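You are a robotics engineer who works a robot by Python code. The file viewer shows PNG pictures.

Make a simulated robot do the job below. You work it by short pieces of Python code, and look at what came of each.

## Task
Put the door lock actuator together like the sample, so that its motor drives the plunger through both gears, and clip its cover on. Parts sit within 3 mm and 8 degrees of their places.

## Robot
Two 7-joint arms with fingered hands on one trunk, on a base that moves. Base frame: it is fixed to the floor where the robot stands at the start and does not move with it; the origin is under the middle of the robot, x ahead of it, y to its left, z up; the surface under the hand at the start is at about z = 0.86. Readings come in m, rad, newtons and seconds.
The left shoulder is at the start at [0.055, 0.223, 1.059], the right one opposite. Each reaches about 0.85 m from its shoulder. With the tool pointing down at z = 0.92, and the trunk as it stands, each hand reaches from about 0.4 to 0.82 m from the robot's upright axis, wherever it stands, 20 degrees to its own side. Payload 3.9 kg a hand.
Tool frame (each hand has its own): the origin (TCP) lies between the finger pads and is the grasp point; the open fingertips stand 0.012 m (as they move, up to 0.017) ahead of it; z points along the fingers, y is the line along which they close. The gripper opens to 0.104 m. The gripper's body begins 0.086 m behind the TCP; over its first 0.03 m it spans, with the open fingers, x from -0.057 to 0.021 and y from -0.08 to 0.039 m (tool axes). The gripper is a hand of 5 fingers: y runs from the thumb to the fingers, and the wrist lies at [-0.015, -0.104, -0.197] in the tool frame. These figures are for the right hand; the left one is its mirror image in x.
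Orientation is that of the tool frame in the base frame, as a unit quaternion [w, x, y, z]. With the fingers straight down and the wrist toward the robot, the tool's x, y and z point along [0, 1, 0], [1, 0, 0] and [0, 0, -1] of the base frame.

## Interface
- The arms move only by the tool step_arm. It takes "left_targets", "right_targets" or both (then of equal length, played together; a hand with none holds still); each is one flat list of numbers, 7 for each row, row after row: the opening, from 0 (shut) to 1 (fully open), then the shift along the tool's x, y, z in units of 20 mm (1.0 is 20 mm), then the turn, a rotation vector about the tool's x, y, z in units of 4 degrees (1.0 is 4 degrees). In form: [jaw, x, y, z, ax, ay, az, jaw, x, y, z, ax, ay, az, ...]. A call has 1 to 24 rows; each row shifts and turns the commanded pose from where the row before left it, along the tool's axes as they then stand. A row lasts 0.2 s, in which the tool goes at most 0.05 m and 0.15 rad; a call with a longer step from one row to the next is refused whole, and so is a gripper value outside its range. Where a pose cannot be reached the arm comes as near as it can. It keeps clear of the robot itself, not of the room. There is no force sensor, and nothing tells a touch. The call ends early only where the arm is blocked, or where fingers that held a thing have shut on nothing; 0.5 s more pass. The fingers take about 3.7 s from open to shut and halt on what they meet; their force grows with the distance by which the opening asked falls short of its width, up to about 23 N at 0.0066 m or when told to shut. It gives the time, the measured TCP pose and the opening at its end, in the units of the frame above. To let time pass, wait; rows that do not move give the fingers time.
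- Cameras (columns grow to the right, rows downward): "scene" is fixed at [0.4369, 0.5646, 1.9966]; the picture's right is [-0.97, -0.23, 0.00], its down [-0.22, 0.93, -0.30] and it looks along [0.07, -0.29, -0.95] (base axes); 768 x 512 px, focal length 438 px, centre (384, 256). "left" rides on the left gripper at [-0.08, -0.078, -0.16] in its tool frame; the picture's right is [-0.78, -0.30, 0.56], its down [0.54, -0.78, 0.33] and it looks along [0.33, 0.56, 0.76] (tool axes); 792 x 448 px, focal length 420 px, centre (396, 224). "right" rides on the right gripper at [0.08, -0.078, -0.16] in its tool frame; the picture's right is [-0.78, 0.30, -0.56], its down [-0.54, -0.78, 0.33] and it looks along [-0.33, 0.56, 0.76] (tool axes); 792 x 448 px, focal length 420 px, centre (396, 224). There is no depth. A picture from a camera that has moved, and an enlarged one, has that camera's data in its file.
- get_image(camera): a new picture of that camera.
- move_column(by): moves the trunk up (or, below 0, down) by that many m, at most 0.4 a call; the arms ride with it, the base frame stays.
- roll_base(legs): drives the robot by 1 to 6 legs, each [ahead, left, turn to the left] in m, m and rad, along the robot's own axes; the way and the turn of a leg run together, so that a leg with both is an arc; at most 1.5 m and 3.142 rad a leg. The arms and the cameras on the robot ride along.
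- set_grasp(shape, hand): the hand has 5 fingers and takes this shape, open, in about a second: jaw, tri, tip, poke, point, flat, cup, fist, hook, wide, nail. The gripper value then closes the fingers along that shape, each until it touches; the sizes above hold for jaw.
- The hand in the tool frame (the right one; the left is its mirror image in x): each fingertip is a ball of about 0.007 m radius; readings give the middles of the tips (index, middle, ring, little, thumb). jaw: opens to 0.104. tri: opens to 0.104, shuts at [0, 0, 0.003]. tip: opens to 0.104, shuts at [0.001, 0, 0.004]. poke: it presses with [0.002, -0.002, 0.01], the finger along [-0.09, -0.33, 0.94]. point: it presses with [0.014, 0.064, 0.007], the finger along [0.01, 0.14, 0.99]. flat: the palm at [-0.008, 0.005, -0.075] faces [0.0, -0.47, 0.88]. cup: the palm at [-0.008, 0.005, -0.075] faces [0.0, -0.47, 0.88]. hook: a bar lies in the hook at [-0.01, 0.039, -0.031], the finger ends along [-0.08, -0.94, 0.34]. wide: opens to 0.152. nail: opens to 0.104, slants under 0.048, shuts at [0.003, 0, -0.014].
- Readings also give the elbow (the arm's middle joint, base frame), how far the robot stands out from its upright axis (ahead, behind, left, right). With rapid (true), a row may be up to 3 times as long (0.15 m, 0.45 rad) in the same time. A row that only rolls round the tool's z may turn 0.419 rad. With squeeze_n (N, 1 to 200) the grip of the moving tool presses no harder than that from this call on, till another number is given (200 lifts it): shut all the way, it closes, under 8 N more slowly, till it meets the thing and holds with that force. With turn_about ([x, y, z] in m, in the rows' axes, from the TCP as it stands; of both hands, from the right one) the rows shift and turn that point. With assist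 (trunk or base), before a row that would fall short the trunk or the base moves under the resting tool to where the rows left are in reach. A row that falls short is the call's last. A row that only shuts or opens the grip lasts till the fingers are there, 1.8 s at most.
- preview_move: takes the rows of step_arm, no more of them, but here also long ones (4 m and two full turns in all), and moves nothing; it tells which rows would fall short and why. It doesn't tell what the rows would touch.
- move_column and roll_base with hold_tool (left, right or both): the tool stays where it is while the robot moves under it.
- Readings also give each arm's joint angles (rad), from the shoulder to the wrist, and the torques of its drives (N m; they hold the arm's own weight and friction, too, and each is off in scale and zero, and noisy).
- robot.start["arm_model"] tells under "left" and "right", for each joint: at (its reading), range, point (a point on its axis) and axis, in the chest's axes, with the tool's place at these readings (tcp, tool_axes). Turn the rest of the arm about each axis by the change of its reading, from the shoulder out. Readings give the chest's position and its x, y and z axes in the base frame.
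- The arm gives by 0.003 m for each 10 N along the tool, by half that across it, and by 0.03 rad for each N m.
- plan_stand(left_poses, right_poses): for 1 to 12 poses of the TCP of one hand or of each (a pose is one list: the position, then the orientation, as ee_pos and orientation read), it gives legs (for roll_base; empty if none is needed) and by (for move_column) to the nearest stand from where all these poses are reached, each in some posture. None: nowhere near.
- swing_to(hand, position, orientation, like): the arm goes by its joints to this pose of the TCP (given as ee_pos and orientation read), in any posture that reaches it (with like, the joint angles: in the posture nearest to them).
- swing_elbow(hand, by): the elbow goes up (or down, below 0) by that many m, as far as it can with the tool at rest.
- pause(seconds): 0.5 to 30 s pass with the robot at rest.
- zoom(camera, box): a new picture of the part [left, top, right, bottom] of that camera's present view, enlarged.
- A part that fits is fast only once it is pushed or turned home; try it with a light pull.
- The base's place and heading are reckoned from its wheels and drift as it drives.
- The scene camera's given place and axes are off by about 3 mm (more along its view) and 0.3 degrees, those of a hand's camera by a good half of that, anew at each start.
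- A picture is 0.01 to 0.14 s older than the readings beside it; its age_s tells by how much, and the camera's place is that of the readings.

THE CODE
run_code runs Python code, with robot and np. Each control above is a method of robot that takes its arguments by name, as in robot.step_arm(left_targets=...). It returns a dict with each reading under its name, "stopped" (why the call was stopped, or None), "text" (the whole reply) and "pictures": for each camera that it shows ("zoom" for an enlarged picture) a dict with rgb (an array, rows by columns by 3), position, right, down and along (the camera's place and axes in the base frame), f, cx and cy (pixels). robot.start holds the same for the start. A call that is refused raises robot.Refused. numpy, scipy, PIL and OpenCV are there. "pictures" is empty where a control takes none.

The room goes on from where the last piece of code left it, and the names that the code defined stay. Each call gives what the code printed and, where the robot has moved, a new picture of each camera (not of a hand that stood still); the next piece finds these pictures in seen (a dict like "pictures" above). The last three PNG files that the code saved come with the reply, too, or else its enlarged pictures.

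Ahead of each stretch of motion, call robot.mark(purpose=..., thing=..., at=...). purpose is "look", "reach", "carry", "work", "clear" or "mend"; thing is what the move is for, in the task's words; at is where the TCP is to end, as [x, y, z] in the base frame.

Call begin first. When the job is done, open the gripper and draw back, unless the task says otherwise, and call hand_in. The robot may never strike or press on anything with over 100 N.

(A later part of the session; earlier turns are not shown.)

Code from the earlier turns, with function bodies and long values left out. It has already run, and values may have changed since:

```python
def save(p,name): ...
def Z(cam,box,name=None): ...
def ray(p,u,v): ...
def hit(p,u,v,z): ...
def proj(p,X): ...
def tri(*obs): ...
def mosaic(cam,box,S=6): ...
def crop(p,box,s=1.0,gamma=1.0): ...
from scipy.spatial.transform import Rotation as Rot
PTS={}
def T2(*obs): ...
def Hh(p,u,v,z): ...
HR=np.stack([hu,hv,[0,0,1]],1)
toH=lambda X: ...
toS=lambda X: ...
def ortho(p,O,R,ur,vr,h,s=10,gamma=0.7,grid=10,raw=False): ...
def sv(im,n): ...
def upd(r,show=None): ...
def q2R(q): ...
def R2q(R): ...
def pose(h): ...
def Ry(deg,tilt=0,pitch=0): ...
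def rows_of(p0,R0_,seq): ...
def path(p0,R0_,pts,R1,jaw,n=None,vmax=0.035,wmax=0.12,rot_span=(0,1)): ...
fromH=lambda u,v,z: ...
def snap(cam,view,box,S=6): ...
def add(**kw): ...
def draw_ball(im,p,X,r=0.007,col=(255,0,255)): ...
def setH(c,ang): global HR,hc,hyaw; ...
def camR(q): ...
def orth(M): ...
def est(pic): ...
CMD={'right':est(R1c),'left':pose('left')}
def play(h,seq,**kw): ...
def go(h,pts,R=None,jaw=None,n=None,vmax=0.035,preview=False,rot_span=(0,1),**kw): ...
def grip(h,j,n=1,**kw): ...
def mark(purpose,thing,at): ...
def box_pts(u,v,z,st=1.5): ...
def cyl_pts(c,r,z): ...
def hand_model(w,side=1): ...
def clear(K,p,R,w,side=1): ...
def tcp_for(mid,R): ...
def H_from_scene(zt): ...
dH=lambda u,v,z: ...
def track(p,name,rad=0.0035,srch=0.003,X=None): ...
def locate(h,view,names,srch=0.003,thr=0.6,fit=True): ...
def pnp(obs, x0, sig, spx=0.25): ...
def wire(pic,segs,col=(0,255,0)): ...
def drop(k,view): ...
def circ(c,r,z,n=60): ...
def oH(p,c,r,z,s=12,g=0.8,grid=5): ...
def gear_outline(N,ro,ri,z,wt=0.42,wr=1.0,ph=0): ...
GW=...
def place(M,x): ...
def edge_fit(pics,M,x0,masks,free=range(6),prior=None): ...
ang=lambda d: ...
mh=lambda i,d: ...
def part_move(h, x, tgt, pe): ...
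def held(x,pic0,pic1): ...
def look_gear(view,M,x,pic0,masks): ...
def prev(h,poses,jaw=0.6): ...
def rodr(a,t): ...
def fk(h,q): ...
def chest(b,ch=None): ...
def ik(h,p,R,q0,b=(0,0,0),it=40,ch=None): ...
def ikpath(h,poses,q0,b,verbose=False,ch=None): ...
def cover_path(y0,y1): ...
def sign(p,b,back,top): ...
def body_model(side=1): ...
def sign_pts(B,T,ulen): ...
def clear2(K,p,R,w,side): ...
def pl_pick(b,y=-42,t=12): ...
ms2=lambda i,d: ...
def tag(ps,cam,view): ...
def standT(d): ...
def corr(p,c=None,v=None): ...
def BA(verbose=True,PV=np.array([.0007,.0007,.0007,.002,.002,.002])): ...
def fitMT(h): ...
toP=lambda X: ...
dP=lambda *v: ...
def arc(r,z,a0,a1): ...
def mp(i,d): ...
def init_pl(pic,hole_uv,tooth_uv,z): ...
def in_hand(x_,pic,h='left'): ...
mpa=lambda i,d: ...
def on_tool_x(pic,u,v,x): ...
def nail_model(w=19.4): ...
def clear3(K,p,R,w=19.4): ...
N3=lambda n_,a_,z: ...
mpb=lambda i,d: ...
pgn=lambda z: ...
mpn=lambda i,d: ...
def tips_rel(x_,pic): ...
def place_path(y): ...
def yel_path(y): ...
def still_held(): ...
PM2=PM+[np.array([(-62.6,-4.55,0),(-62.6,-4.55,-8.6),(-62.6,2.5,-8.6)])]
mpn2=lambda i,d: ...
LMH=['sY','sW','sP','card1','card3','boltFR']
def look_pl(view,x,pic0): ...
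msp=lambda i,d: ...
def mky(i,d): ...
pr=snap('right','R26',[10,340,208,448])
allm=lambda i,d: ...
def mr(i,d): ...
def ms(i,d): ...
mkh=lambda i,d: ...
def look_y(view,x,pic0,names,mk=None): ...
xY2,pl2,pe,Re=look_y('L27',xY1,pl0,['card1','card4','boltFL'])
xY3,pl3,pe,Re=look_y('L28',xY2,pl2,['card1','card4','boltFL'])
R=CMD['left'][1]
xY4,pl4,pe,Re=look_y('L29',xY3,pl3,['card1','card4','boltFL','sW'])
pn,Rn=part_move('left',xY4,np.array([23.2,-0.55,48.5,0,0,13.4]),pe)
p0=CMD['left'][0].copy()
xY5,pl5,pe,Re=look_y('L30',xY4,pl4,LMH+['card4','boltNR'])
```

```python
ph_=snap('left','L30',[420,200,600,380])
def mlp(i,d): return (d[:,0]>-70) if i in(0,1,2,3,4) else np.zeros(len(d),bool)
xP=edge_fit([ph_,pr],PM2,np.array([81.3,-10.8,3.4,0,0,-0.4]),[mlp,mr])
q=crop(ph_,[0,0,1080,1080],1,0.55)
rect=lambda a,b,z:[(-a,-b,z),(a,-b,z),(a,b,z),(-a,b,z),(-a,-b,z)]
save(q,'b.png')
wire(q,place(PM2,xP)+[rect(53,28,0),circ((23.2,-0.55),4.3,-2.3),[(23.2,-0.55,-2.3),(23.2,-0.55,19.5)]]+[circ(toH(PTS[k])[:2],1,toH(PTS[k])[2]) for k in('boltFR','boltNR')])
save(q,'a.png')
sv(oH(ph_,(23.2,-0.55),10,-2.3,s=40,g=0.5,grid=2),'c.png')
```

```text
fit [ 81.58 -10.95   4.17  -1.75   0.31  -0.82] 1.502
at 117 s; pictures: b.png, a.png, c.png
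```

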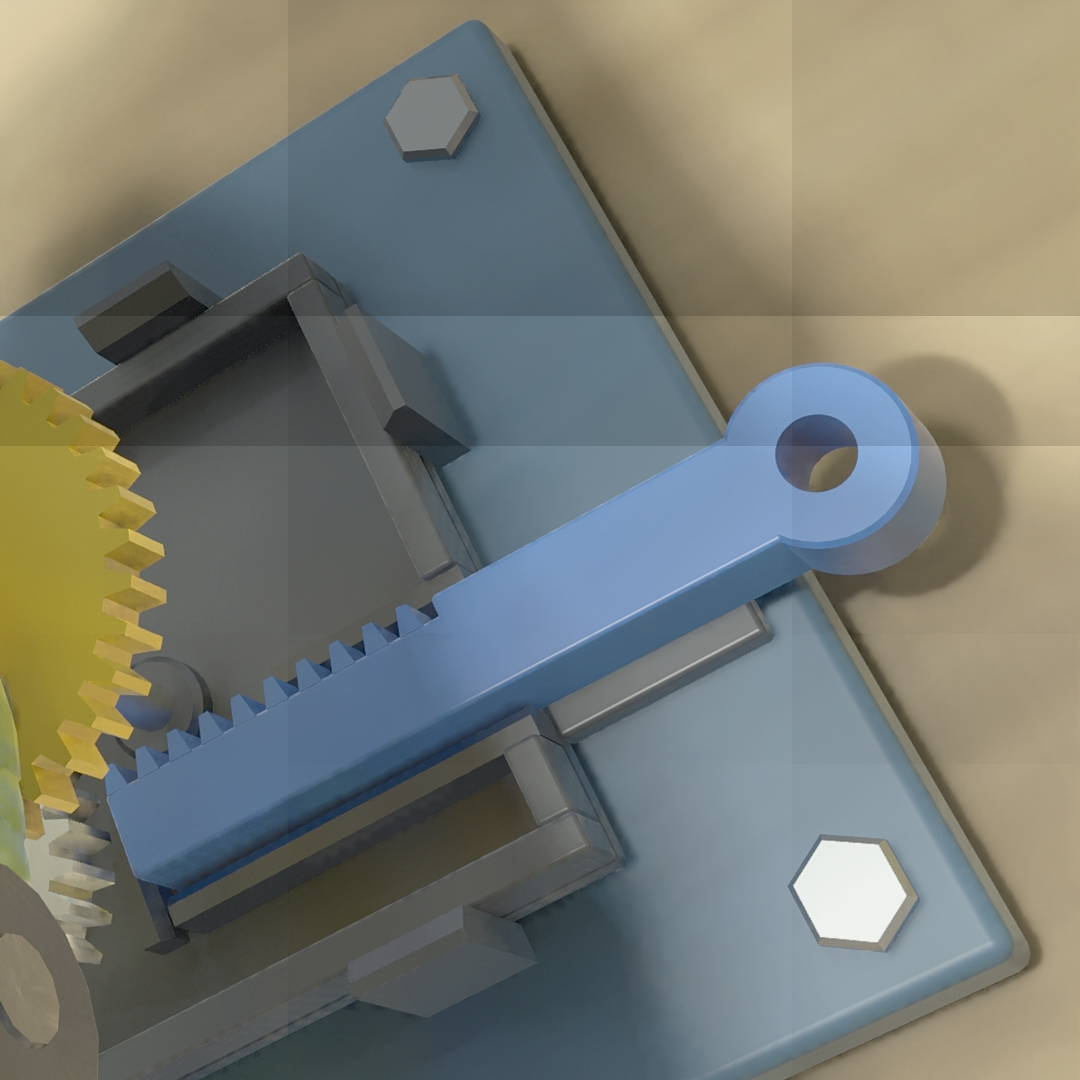

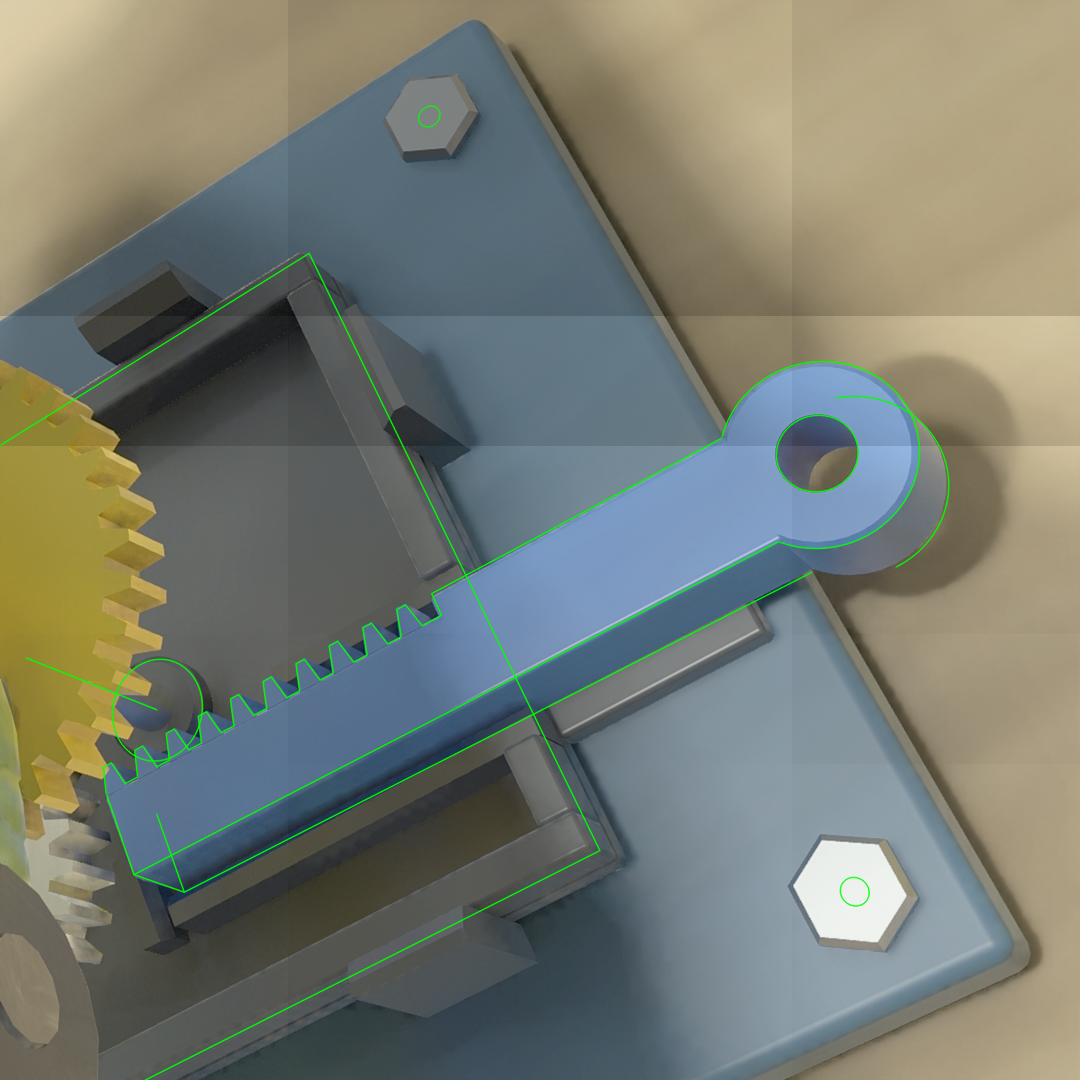

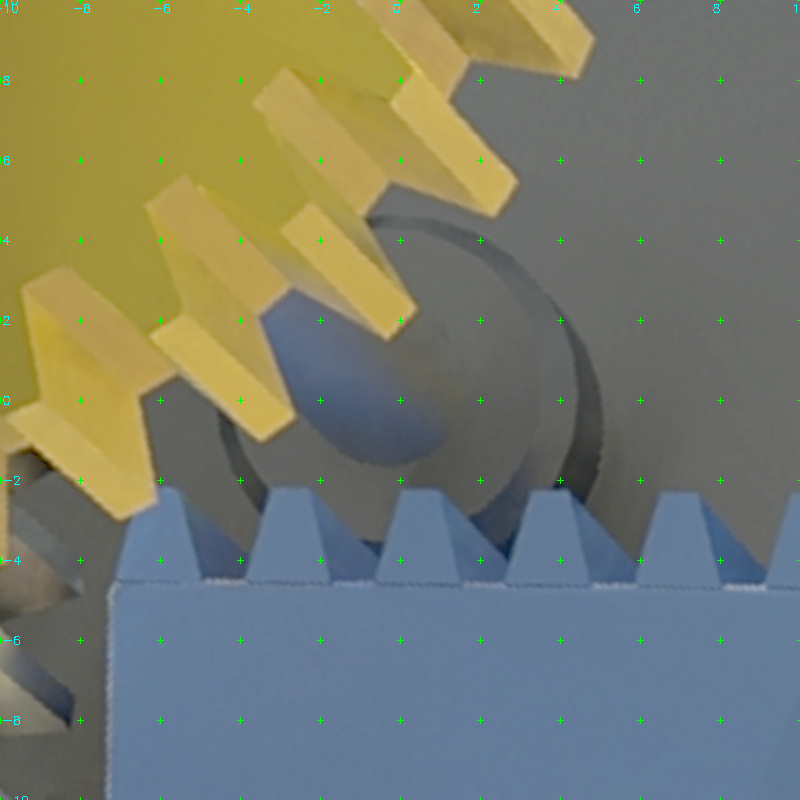

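```python
pn,Rn=part_move('left',xY5,np.array([23.05,-0.4,44.6,0,0,13.6]),pe)
print((pn-CMD['left'][0])*1e3)
go('left',[pn],Rn,n=2)
xY6,pl6,pe,Re=look_y('L31',xY5,pl5,LMH)
bot=lambda x:place([np.array([[0,0,-23.8]])],x)[0][0]
print('bottom',bot(xY6))
```

```text
[-0.049   1.2259 -2.8096]
t 118.0 left [ 0.505  -0.1631  0.9046] yaw 5.84 z-axis [ 0.0153  0.005  -0.9999] w 0.0079 
 tips [[-0.0031, 0.0104, -0.014], [0.0082, -0.0033, -0.0573], [0.0247, -0.0049, -0.0641], [0.0372, -0.0063, -0.0691], [-0.0031, -0.0128, -0.0148]] 
 q [1.913, 0.106, -1.6, 1.813, 1.114, -1.735, 1.871] tau [14.95, 0.36, 7.06, -1.75, -0.72, -0.32, -0.13]
 reading-aim mm [ 1.8  1.  -1.5] deg [0.04 0.09 0.04]
[('sY', 1.0, (0.33, 1.0)), ('sW', 0.98, (-0.17, 0.67)), ('sP', 0.98, (0.17, 0.67)), ('card1', 0.99, (0.17, 1.17)), ('card3', 0.99, (0.17, 0.42)), ('boltFR', 0.95, (-0.33, -0.0))]
H [ 0.4989 -0.1456  0.8766] 7.144622869061919
mount [-0.0792 -0.0771 -0.1601]
est [ 0.5029 -0.1655  0.9054] H [20.1633  1.4331 28.8202] est-aim [-0.3 -1.3 -0.7] est-reading [-2.1 -2.4  0.8] rot [0.   0.16 0.16]
tips H [array([23.5, 11.6, 43. ]), array([ 23. , -11.6,  43.4])]
pred [22.72 -0.34 44.97 -0.49 -0.27 13.68]
fit [22.77 -0.41 45.03 -0.5  -0.34 13.71] 0.463
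gear in tool [ -2.6019  -1.5486 -16.2422]
bottom [22.9393 -0.5972 21.2318]
at 118 s; pictures: scene, a.png
```

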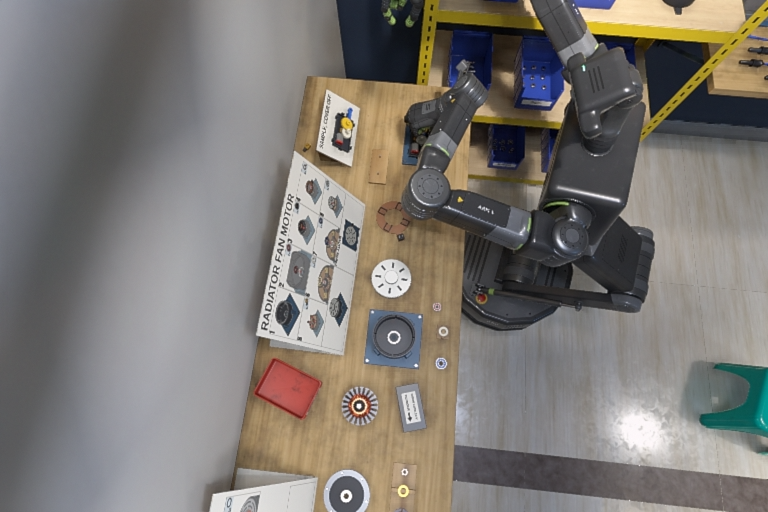

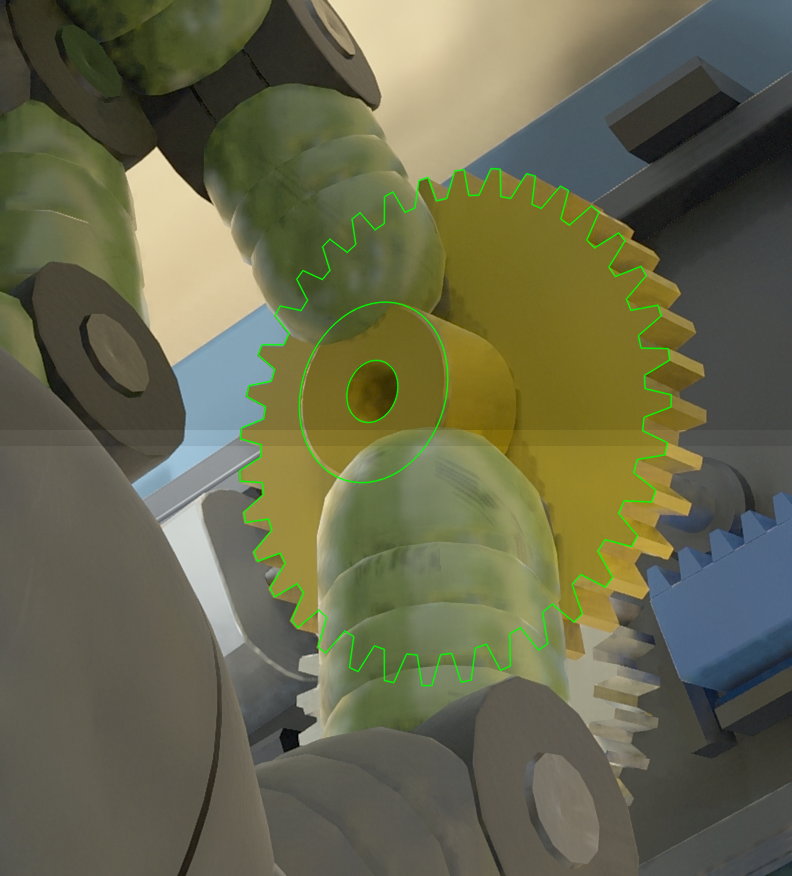

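```python
p0=CMD['left'][0].copy();R=CMD['left'][1]
d=HR@np.array([0.15,0.1,0])*1e-3
play('left',[(p0+d+[0,0,-z],R,0) for z in (0.0015,0.0035,0.0055,0.0075)])
xY7,pl7,pe,Re=look_y('L32',xY6,pl6,LMH);print('bottom',bot(xY7))
```

```text
t 119.1 left [ 0.5041 -0.1628  0.8992] yaw 5.84 z-axis [ 0.0153  0.005  -0.9999] w 0.0079 
 tips [[-0.0031, 0.0104, -0.014], [0.0082, -0.0033, -0.0573], [0.0247, -0.0049, -0.0641], [0.0372, -0.0063, -0.0691], [-0.0031, -0.0128, -0.0148]] 
 q [1.901, 0.106, -1.611, 1.817, 1.101, -1.731, 1.878] tau [14.65, 0.16, 7.05, -1.88, -0.75, -0.2, -0.17]
 reading-aim mm [0.8 1.5 0.6] deg [0.04 0.09 0.04]
[('sY', 0.99, (0.5, 0.75)), ('sW', 0.98, (0.17, 0.5)), ('card1', 0.99, (0.58, 0.75)), ('card3', 0.98, (0.33, 0.42)), ('boltFR', 0.95, (0.08, 0.17))]
H [ 0.4989 -0.1456  0.8766] 7.142590093354542
mount [-0.0792 -0.0771 -0.16  ]
est [ 0.5027 -0.1653  0.8982] H [19.9933  1.3449 21.6475] est-aim [-0.5 -1.  -0.4] est-reading [-1.4 -2.5 -1. ] rot [0.03 0.08 0.16]
tips H [array([23.3, 11.5, 35.8]), array([ 22.9, -11.8,  36.2])]
pred [22.58 -0.5  37.82 -0.43 -0.33 13.7 ]
fit [22.53 -0.43 37.69 -0.15 -1.39 13.86] 0.521
gear in tool [ -2.5236  -1.4652 -16.0771]
bottom [23.1118 -0.4201 13.898 ]
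at 119 s; pictures: scene, left, a.png
```

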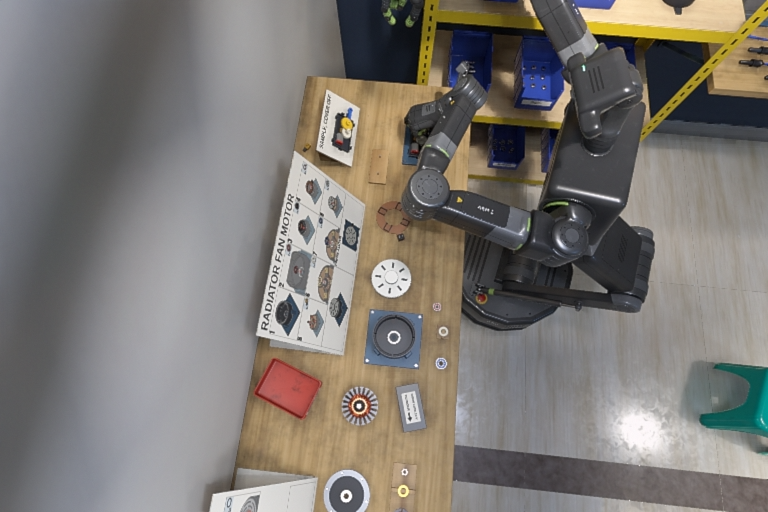

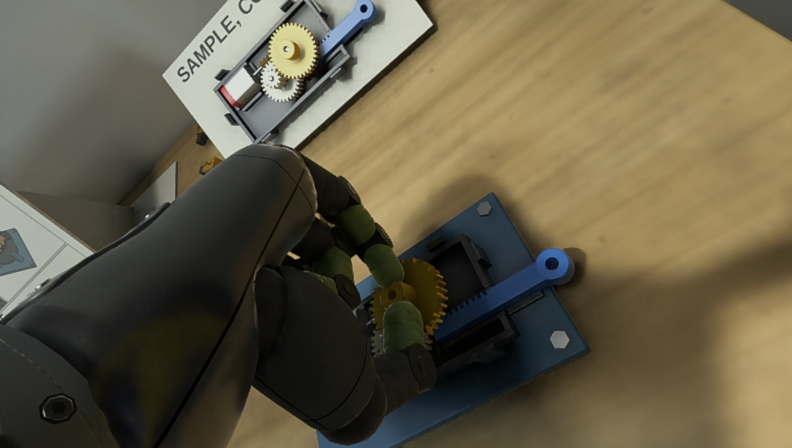

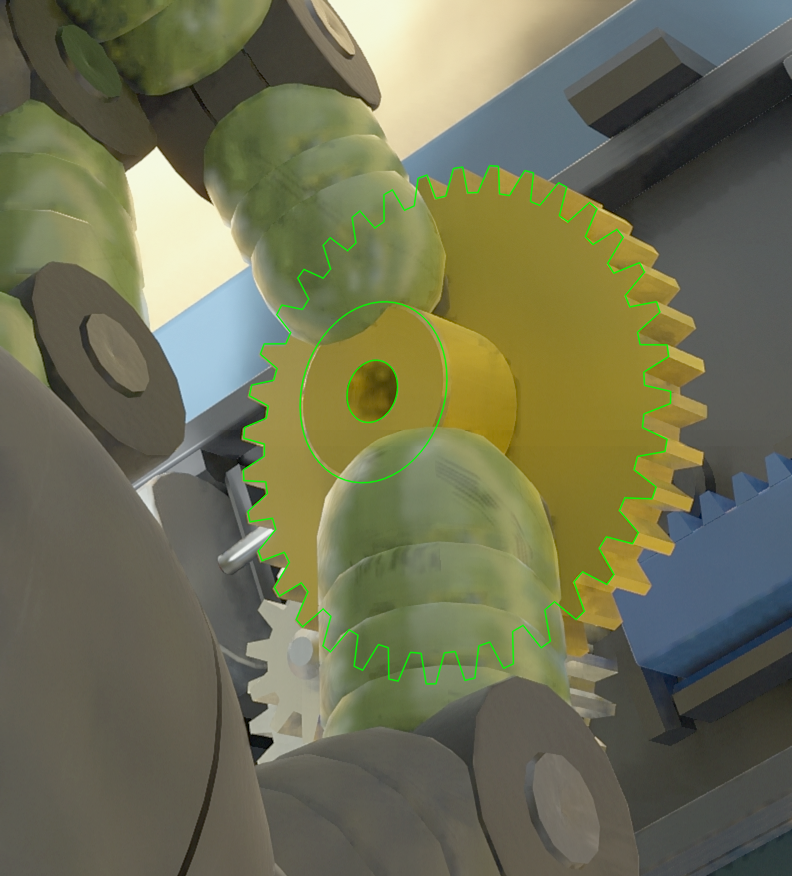

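```python
p0=CMD['left'][0].copy();R=CMD['left'][1]
d=HR@np.array([0.9,0.1,0])*1e-3
play('left',[(p0+d*k+[0,0,-z],R,0) for k,z in ((.6,0.002),(1,0.005),(1,0.0075),(1,0.0095))])
xY8,pl8,pe,Re=look_y('L33',xY7,pl7,LMH);print('bottom',bot(xY8))
```

```text
t 120.1 left [ 0.5048 -0.163   0.889 ] yaw 5.84 z-axis [ 0.0153  0.005  -0.9999] w 0.0079 
 tips [[-0.0031, 0.0104, -0.014], [0.0082, -0.0033, -0.0573], [0.0247, -0.0049, -0.0641], [0.0372, -0.0063, -0.0691], [-0.0031, -0.0128, -0.0148]] 
 q [1.883, 0.103, -1.623, 1.817, 1.084, -1.723, 1.887] tau [14.47, -0.12, 6.71, -1.31, -0.81, -0.33, -0.19]
 reading-aim mm [ 1.3  2.2 -0.1] deg [0.04 0.09 0.04]
[('sY', 0.99, (-1.0, 0.5)), ('sW', 0.98, (-1.17, 0.25)), ('card1', 0.99, (-1.25, 0.25)), ('card3', 0.97, (-0.92, 0.5)), ('boltFR', 0.94, (-0.58, -0.08))]
H [ 0.4989 -0.1456  0.8766] 7.140617911558479
mount [-0.0792 -0.0771 -0.16  ]
est [ 0.5032 -0.1662  0.8886] H [20.9524  1.6714 11.981 ] est-aim [-0.3 -1.1 -0.6] est-reading [-1.6 -3.2 -0.4] rot [0.   0.1  0.17]
tips H [array([24.3, 11.8, 26.1]), array([ 23.8, -11.4,  26.6])]
pred [23.46 -0.12 28.05 -0.17 -1.41 13.86]
fit [23.63 -0.18 28.21 -0.18  0.95 13.77] 0.513
gear in tool [ -2.669   -1.5417 -16.2636]
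bottom [23.2484 -0.2983  4.4146]
at 120 s; pictures: scene, left, a.png
```

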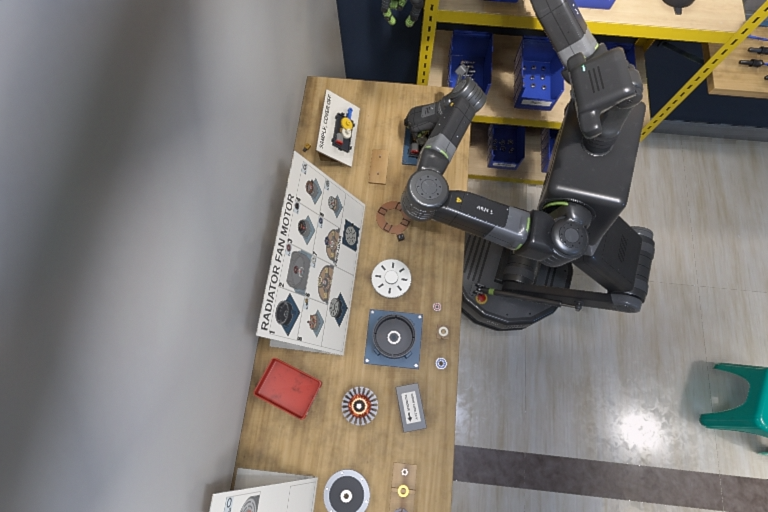

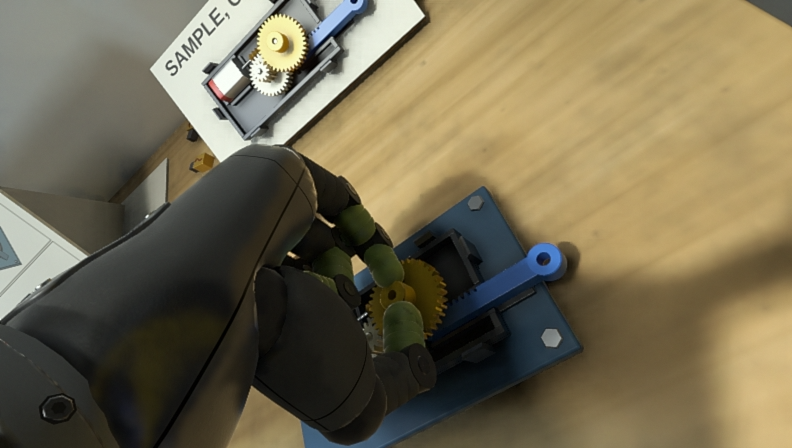

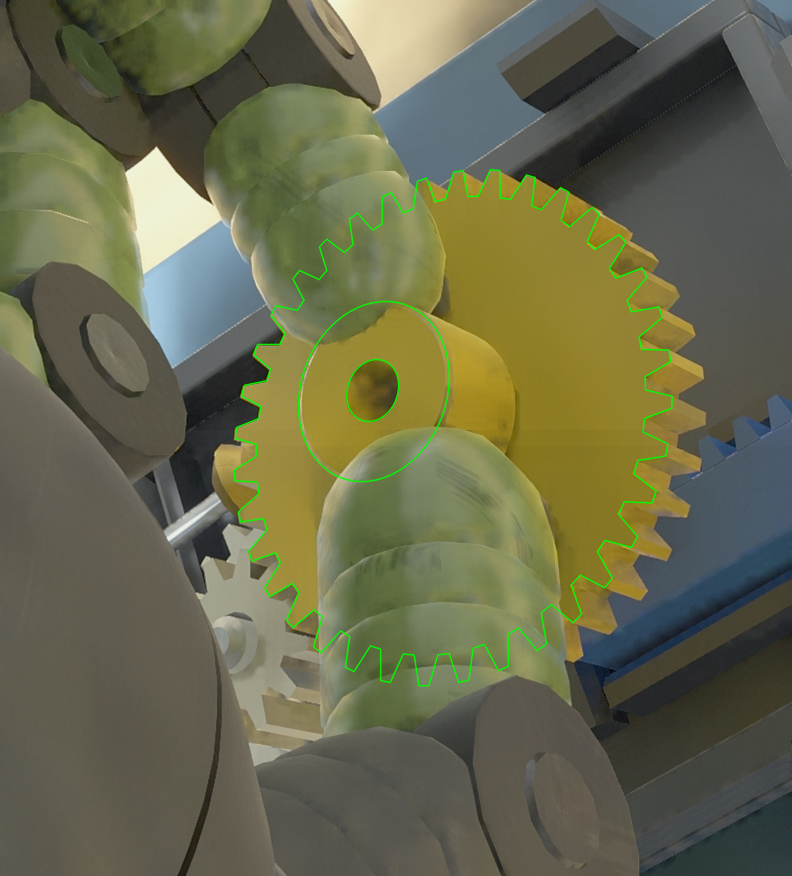

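```python
p0=CMD['left'][0].copy();R=CMD['left'][1]
d=HR@np.array([-0.25,-0.1,0])*1e-3
play('left',[(p0+d*k+[0,0,-z],R,0) for k,z in ((.6,0.0015),(1,0.0035),(1,0.0055),(1,0.0068))])
xY9,pl9,pe,Re=look_y('L34',xY8,pl8,LMH);print('bottom',bot(xY9))
ph_=snap('left','L34',[430,200,590,340])
xP2=edge_fit([ph_],PM2,xP,[lambda i,d:(d[:,0]>-40) if i in(0,1,2,3,4) else np.zeros(len(d),bool)],free=[0,1,5])
save(crop(pl9,[0,0,792,876],1,0.6),'b.png')
```

```text
t 121.2 left [ 0.5048 -0.1633  0.8867] yaw 5.84 z-axis [ 0.0153  0.005  -0.9999] w 0.0091 
 tips [[-0.0031, 0.0104, -0.014], [0.0082, -0.0033, -0.0573], [0.0247, -0.0049, -0.0641], [0.0372, -0.0063, -0.0691], [-0.0042, -0.0134, -0.0163]] 
 q [1.876, 0.101, -1.627, 1.813, 1.073, -1.721, 1.887] tau [11.23, -0.54, 3.58, -1.35, 0.36, 0.01, -0.31]
 reading-aim mm [1.4 1.6 4.4] deg [0.04 0.09 0.04]
[('sY', 0.99, (1.08, 0.5)), ('sW', 0.98, (1.0, 0.5)), ('card1', 0.99, (1.75, 1.0)), ('card3', 0.99, (0.42, -0.17)), ('boltFR', 0.96, (-0.08, -0.0))]
H [ 0.4989 -0.1456  0.8766] 7.137003010130783
mount [-0.0792 -0.0771 -0.1601]
est [ 0.5027 -0.1664  0.887 ] H [21.1152  1.1996 10.3328] est-aim [-0.7 -1.5  4.6] est-reading [-2.1 -3.1  0.3] rot [-0.06  0.02  0.18]
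tips H [array([24.4, 11.3, 24.5]), array([ 25.1, -12.6,  26.4])]
pred [23.76 -0.66 26.56 -0.12  0.86 13.78]
fit [23.68 -0.18 27.6  -1.32  1.18 13.68] 0.492
gear in tool [ -2.5686  -1.0337 -17.293 ]
bottom [23.2646 -0.7778  3.8134]
fit [ 81.65 -11.08   4.17  -1.75   0.31  -0.84] 0.665
at 121 s; pictures: scene, a.png, b.png
```

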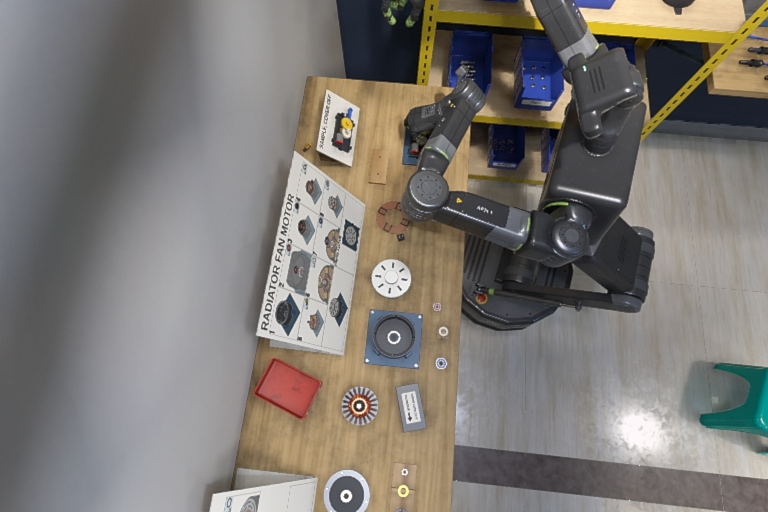

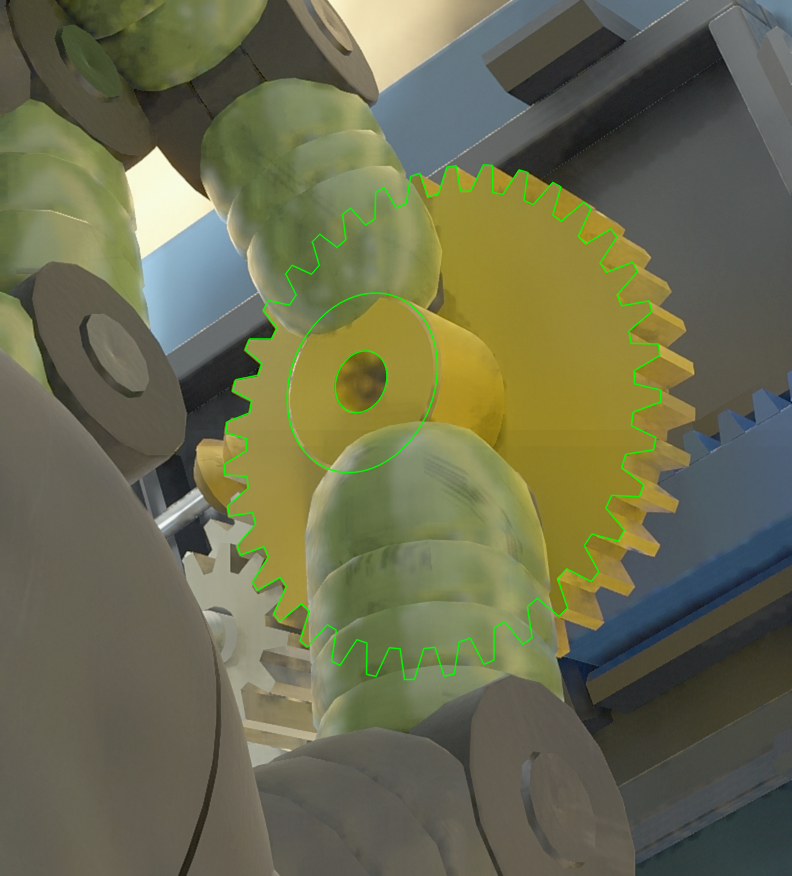

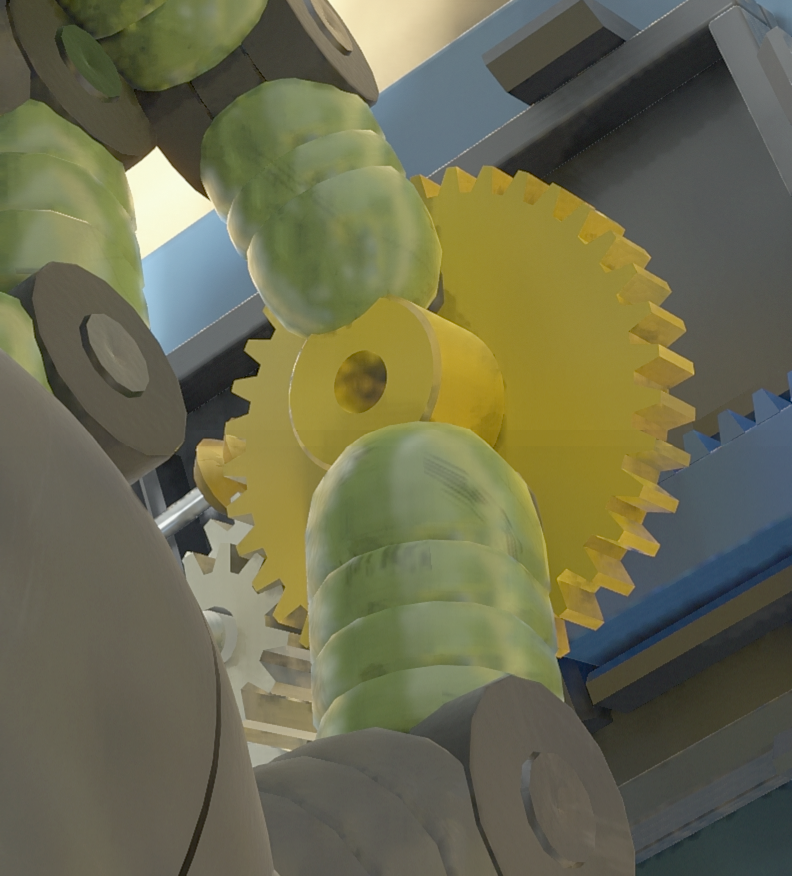

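```python
def twist(h,gt,degs,dzs,jaw=0):
    p0,R0_=CMD[h];c=p0+R0_@(np.array(gt)*1e-3);seq=[]
    for a,dz in zip(degs,dzs):
        D=Rot.from_rotvec([0,0,np.radians(a)]).as_matrix();seq.append((c+D@(p0-c)+[0,0,dz*1e-3],D@R0_,jaw))
    return play(h,seq)
mark('work','yellow gear',CMD['left'][0])
twist('left',(-2.6,-1.2,-17),[0,1,2.5,4,5.5,7],[2.8]*6)
xY10,pl10,pe,Re=look_y('L35',xY9,pl9,LMH);print('bottom',bot(xY10))
ph_=snap('left','L35',[430,200,590,340])
mpl=lambda i,d:(d[:,0]>-40) if i in(0,1,2,3,4) else np.zeros(len(d),bool)
xP2=edge_fit([ph_],PM2,xP2,[mpl],free=[0,1,5])
save(crop(pl10,[0,0,792,876],1,0.6),'b.png')
```

```text
t 122.6 left [ 0.5046 -0.1635  0.8869] yaw 12.34 z-axis [ 0.0203  0.0093 -0.9998] w 0.0087 
 tips [[-0.0031, 0.0104, -0.014], [0.0082, -0.0033, -0.0573], [0.0247, -0.0049, -0.0641], [0.0372, -0.0063, -0.0691], [-0.0019, -0.0139, -0.016]] 
 q [1.873, 0.063, -1.621, 1.775, 1.094, -1.794, 1.977] tau [12.34, -0.5, 4.85, -1.59, 0.05, -0.12, -0.18]
 reading-aim mm [1.6 1.3 1.8] deg [ 0.18 -0.23 -0.46]
[('sY', 0.99, (-0.33, -0.92)), ('sW', 0.98, (-0.5, -1.08)), ('card1', 0.99, (-0.42, -1.0)), ('boltFR', 0.95, (-0.25, -1.42))]
H [ 0.4989 -0.1457  0.8766] 7.137869396728547
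mount [-0.0792 -0.0771 -0.16  ]
est [ 0.5028 -0.1664  0.8864] H [21.0581  1.3073  9.8044] est-aim [-0.2 -1.6  1.3] est-reading [-1.8 -2.9 -0.5] rot [ 0.23 -0.31 -0.3 ]
tips H [array([23.3, 11.6, 24. ]), array([ 24.4, -12.7,  25.5])]
pred [23.84  0.21 27.03 -0.99  1.29 20.2 ]
fit [23.72  0.08 26.99 -1.01  1.61 17.05] 0.505
gear in tool [ -2.4462  -1.0715 -17.225 ]
bottom [23.1241 -0.437   3.1993]
fit [ 81.75 -10.54   4.17  -1.75   0.31  -0.07] 0.63
at 123 s; pictures: scene, left, a.png, b.png
```

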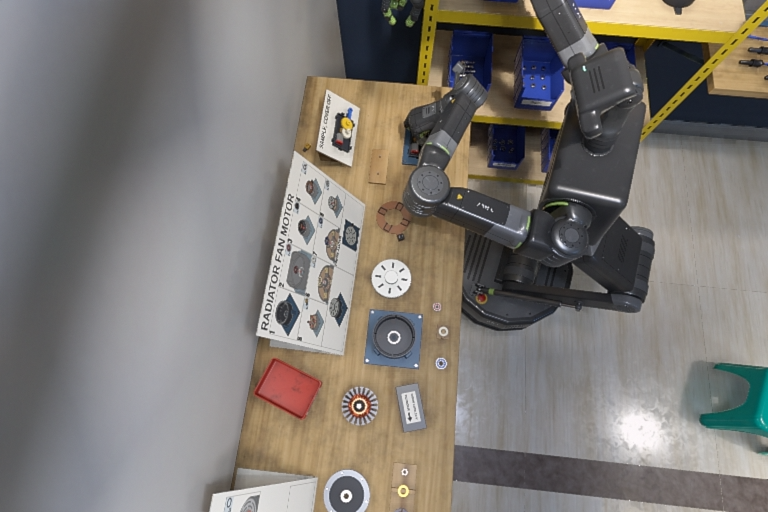

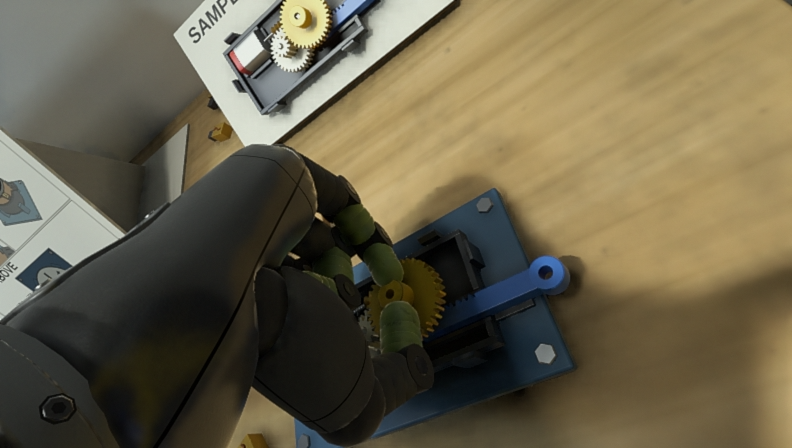

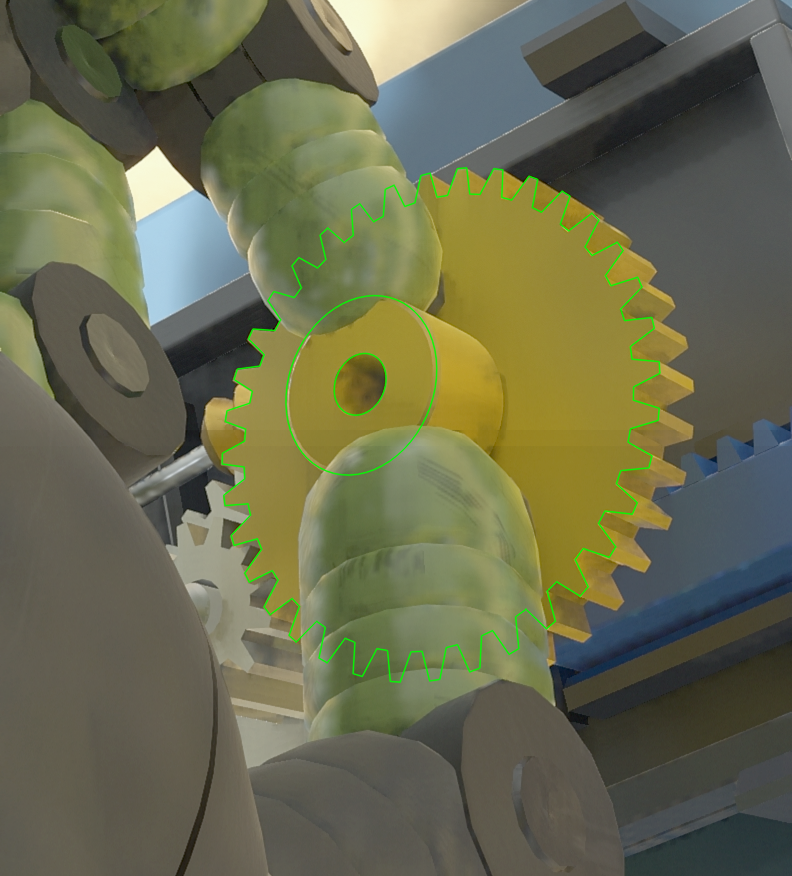

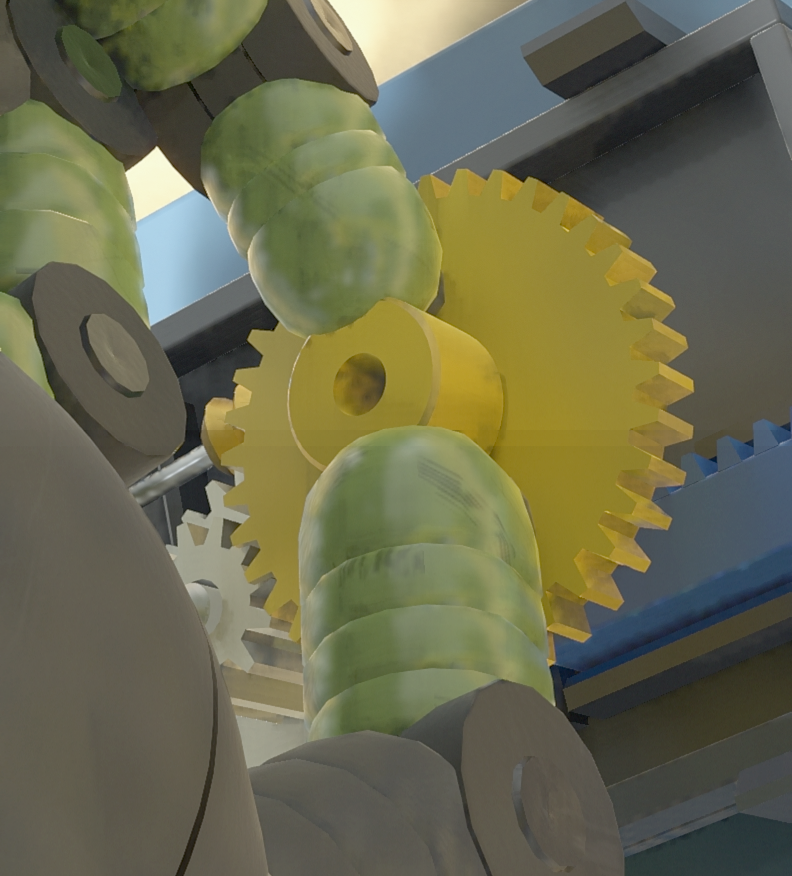

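```python
ims=[oH(p,(2,-4),11,18.2,s=24,g=0.55,grid=100) for p in (pl7,pl8,pl9,pl10)]
sv(np.vstack([np.hstack(ims[:2]),np.hstack(ims[2:])]),'a.png')
def mw(i,d):
    a=np.degrees(np.arctan2(d[:,1],d[:,0]))
    return ((a>-60)&(a<100)) if i==1 else np.zeros(len(d),bool)
for p in (pl8,pl9,pl10):
    for y0 in (3,-7,-15): edge_fit([p],GW,np.array([-0.24,-6.58,18.2,0,0,y0]),[mw],free=[0,1,5])
save(crop(ph_,[0,0,960,840],1,0.55),'b.png')
```

```text
fit [ 0.3  -6.12 18.2   0.    0.    2.12] 0.629
fit [ 0.3  -6.12 18.2   0.    0.    2.12] 0.629
fit [  0.31  -6.17  18.2    0.     0.   -27.74] 0.587
fit [-0.04 -6.16 18.2   0.    0.    1.86] 0.741
fit [-0.04 -6.16 18.2   0.    0.    1.86] 0.741
fit [ -0.06  -5.97  18.2    0.     0.   -13.3 ] 0.431
fit [ 0.4  -6.11 18.2   0.    0.    2.06] 0.627
fit [ 1.01 -5.75 18.2   0.    0.   -6.63] 0.536
fit [ -0.1   -4.26  18.2    0.     0.   -25.43] 0.502
at 123 s; pictures: a.png, b.png
```

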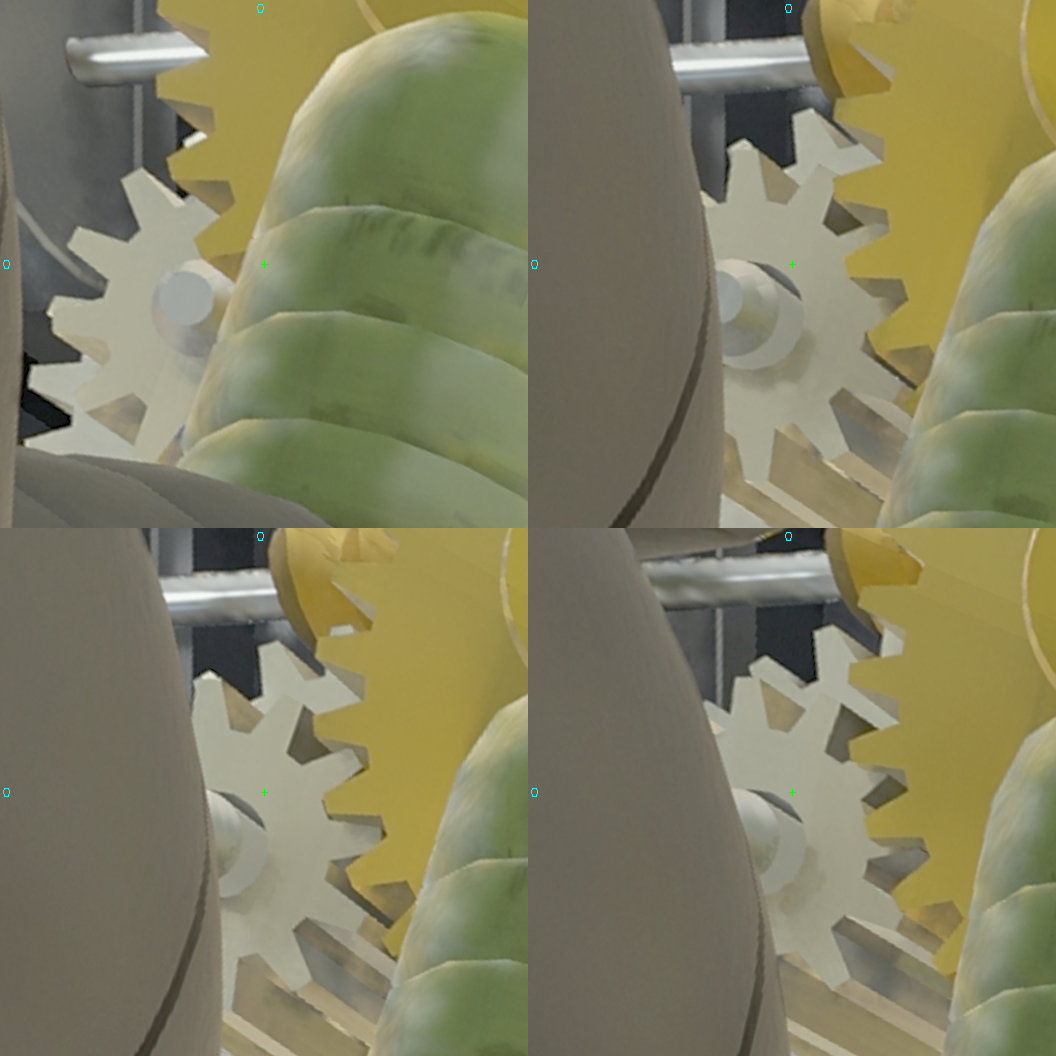

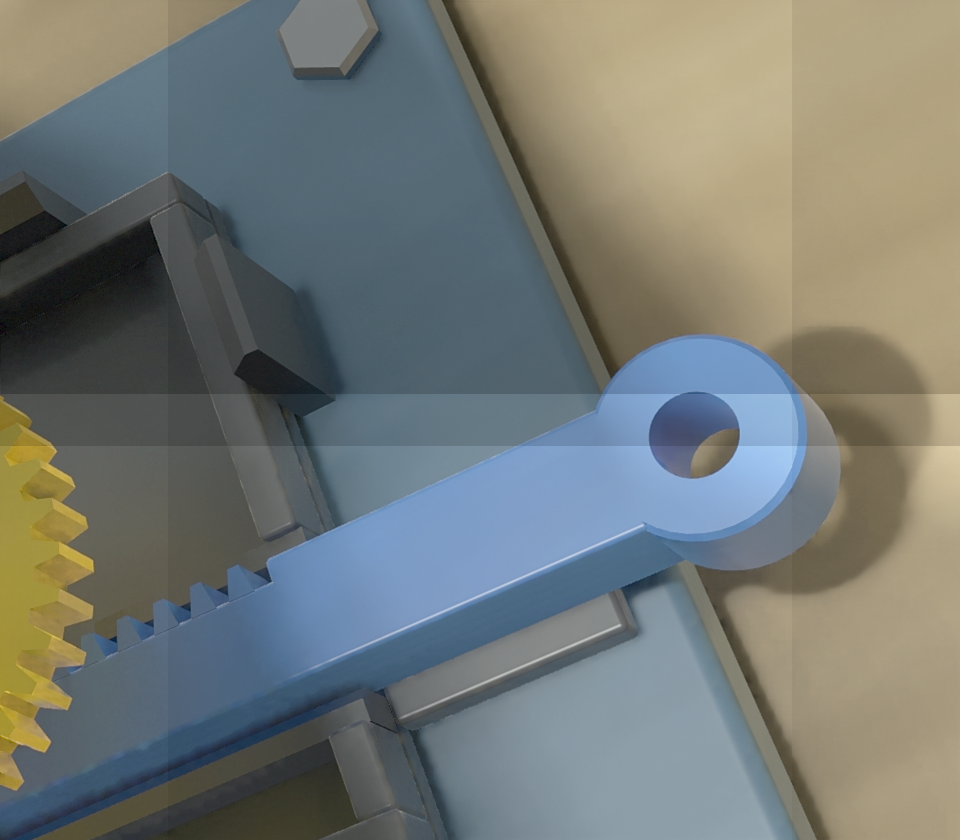

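```python
twist('left',(-2.5,-1.1,-17),[1.5,3.5,5.5,7.5,9,10],[0.6]*6)
xY11,pl11,pe,Re=look_y('L36',xY10,pl10,LMH+['boltNR']);print('bottom',bot(xY11))
ph_=snap('left','L36',[430,230,590,370])
xP2=edge_fit([ph_],PM2,xP2,[mpl],free=[0,1,5])
save(crop(pl11,[0,0,792,876],1,0.6),'b.png')
sv(np.hstack([oH(p,(2,-4),11,18.2,s=24,g=0.55,grid=100) for p in (pl10,pl11)]),'c.png')
```

```text
t 124.2 left [ 0.5043 -0.1635  0.887 ] yaw 22.59 z-axis [ 0.0194  0.0111 -0.9998] w 0.0086 
 tips [[-0.0031, 0.0104, -0.014], [0.0082, -0.0033, -0.0573], [0.0247, -0.0049, -0.0641], [0.0372, -0.0063, -0.0691], [-0.0019, -0.0139, -0.016]] 
 q [1.979, -0.003, -1.723, 1.702, 1.25, -1.778, 2.159] tau [12.47, 0.29, 5.69, -2.11, -0.22, -0.14, -0.15]
 reading-aim mm [1.8 1.2 1.3] deg [ 0.12 -0.25 -0.21]
[('boltFR', 0.94, (-0.42, -0.42)), ('boltNR', 0.5, (-0.25, -0.58))]
H [ 0.4989 -0.1457  0.8766] 7.138382505262854
mount [-0.0792 -0.077  -0.16  ]
est [ 0.5026 -0.1661  0.886 ] H [20.7782  1.1307  9.4349] est-aim [ 0.1 -1.5  0.3] est-reading [-1.7 -2.6 -1. ] rot [ 0.13 -0.26 -0.04]
tips H [array([21.1, 11.7, 23.7]), array([ 26.5, -12.1,  25.1])]
pred [23.6   0.44 26.6  -1.22  1.38 27.31]
fit [23.53  0.4  26.48 -1.1   1.48 26.65] 0.502
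gear in tool [ -2.406   -1.0614 -17.0778]
bottom [23.0427 -0.1798  2.69  ]
fit [ 81.7  -10.15   4.17  -1.75   0.31   0.25] 0.575
at 124 s; pictures: scene, left, a.png, b.png, c.png
```

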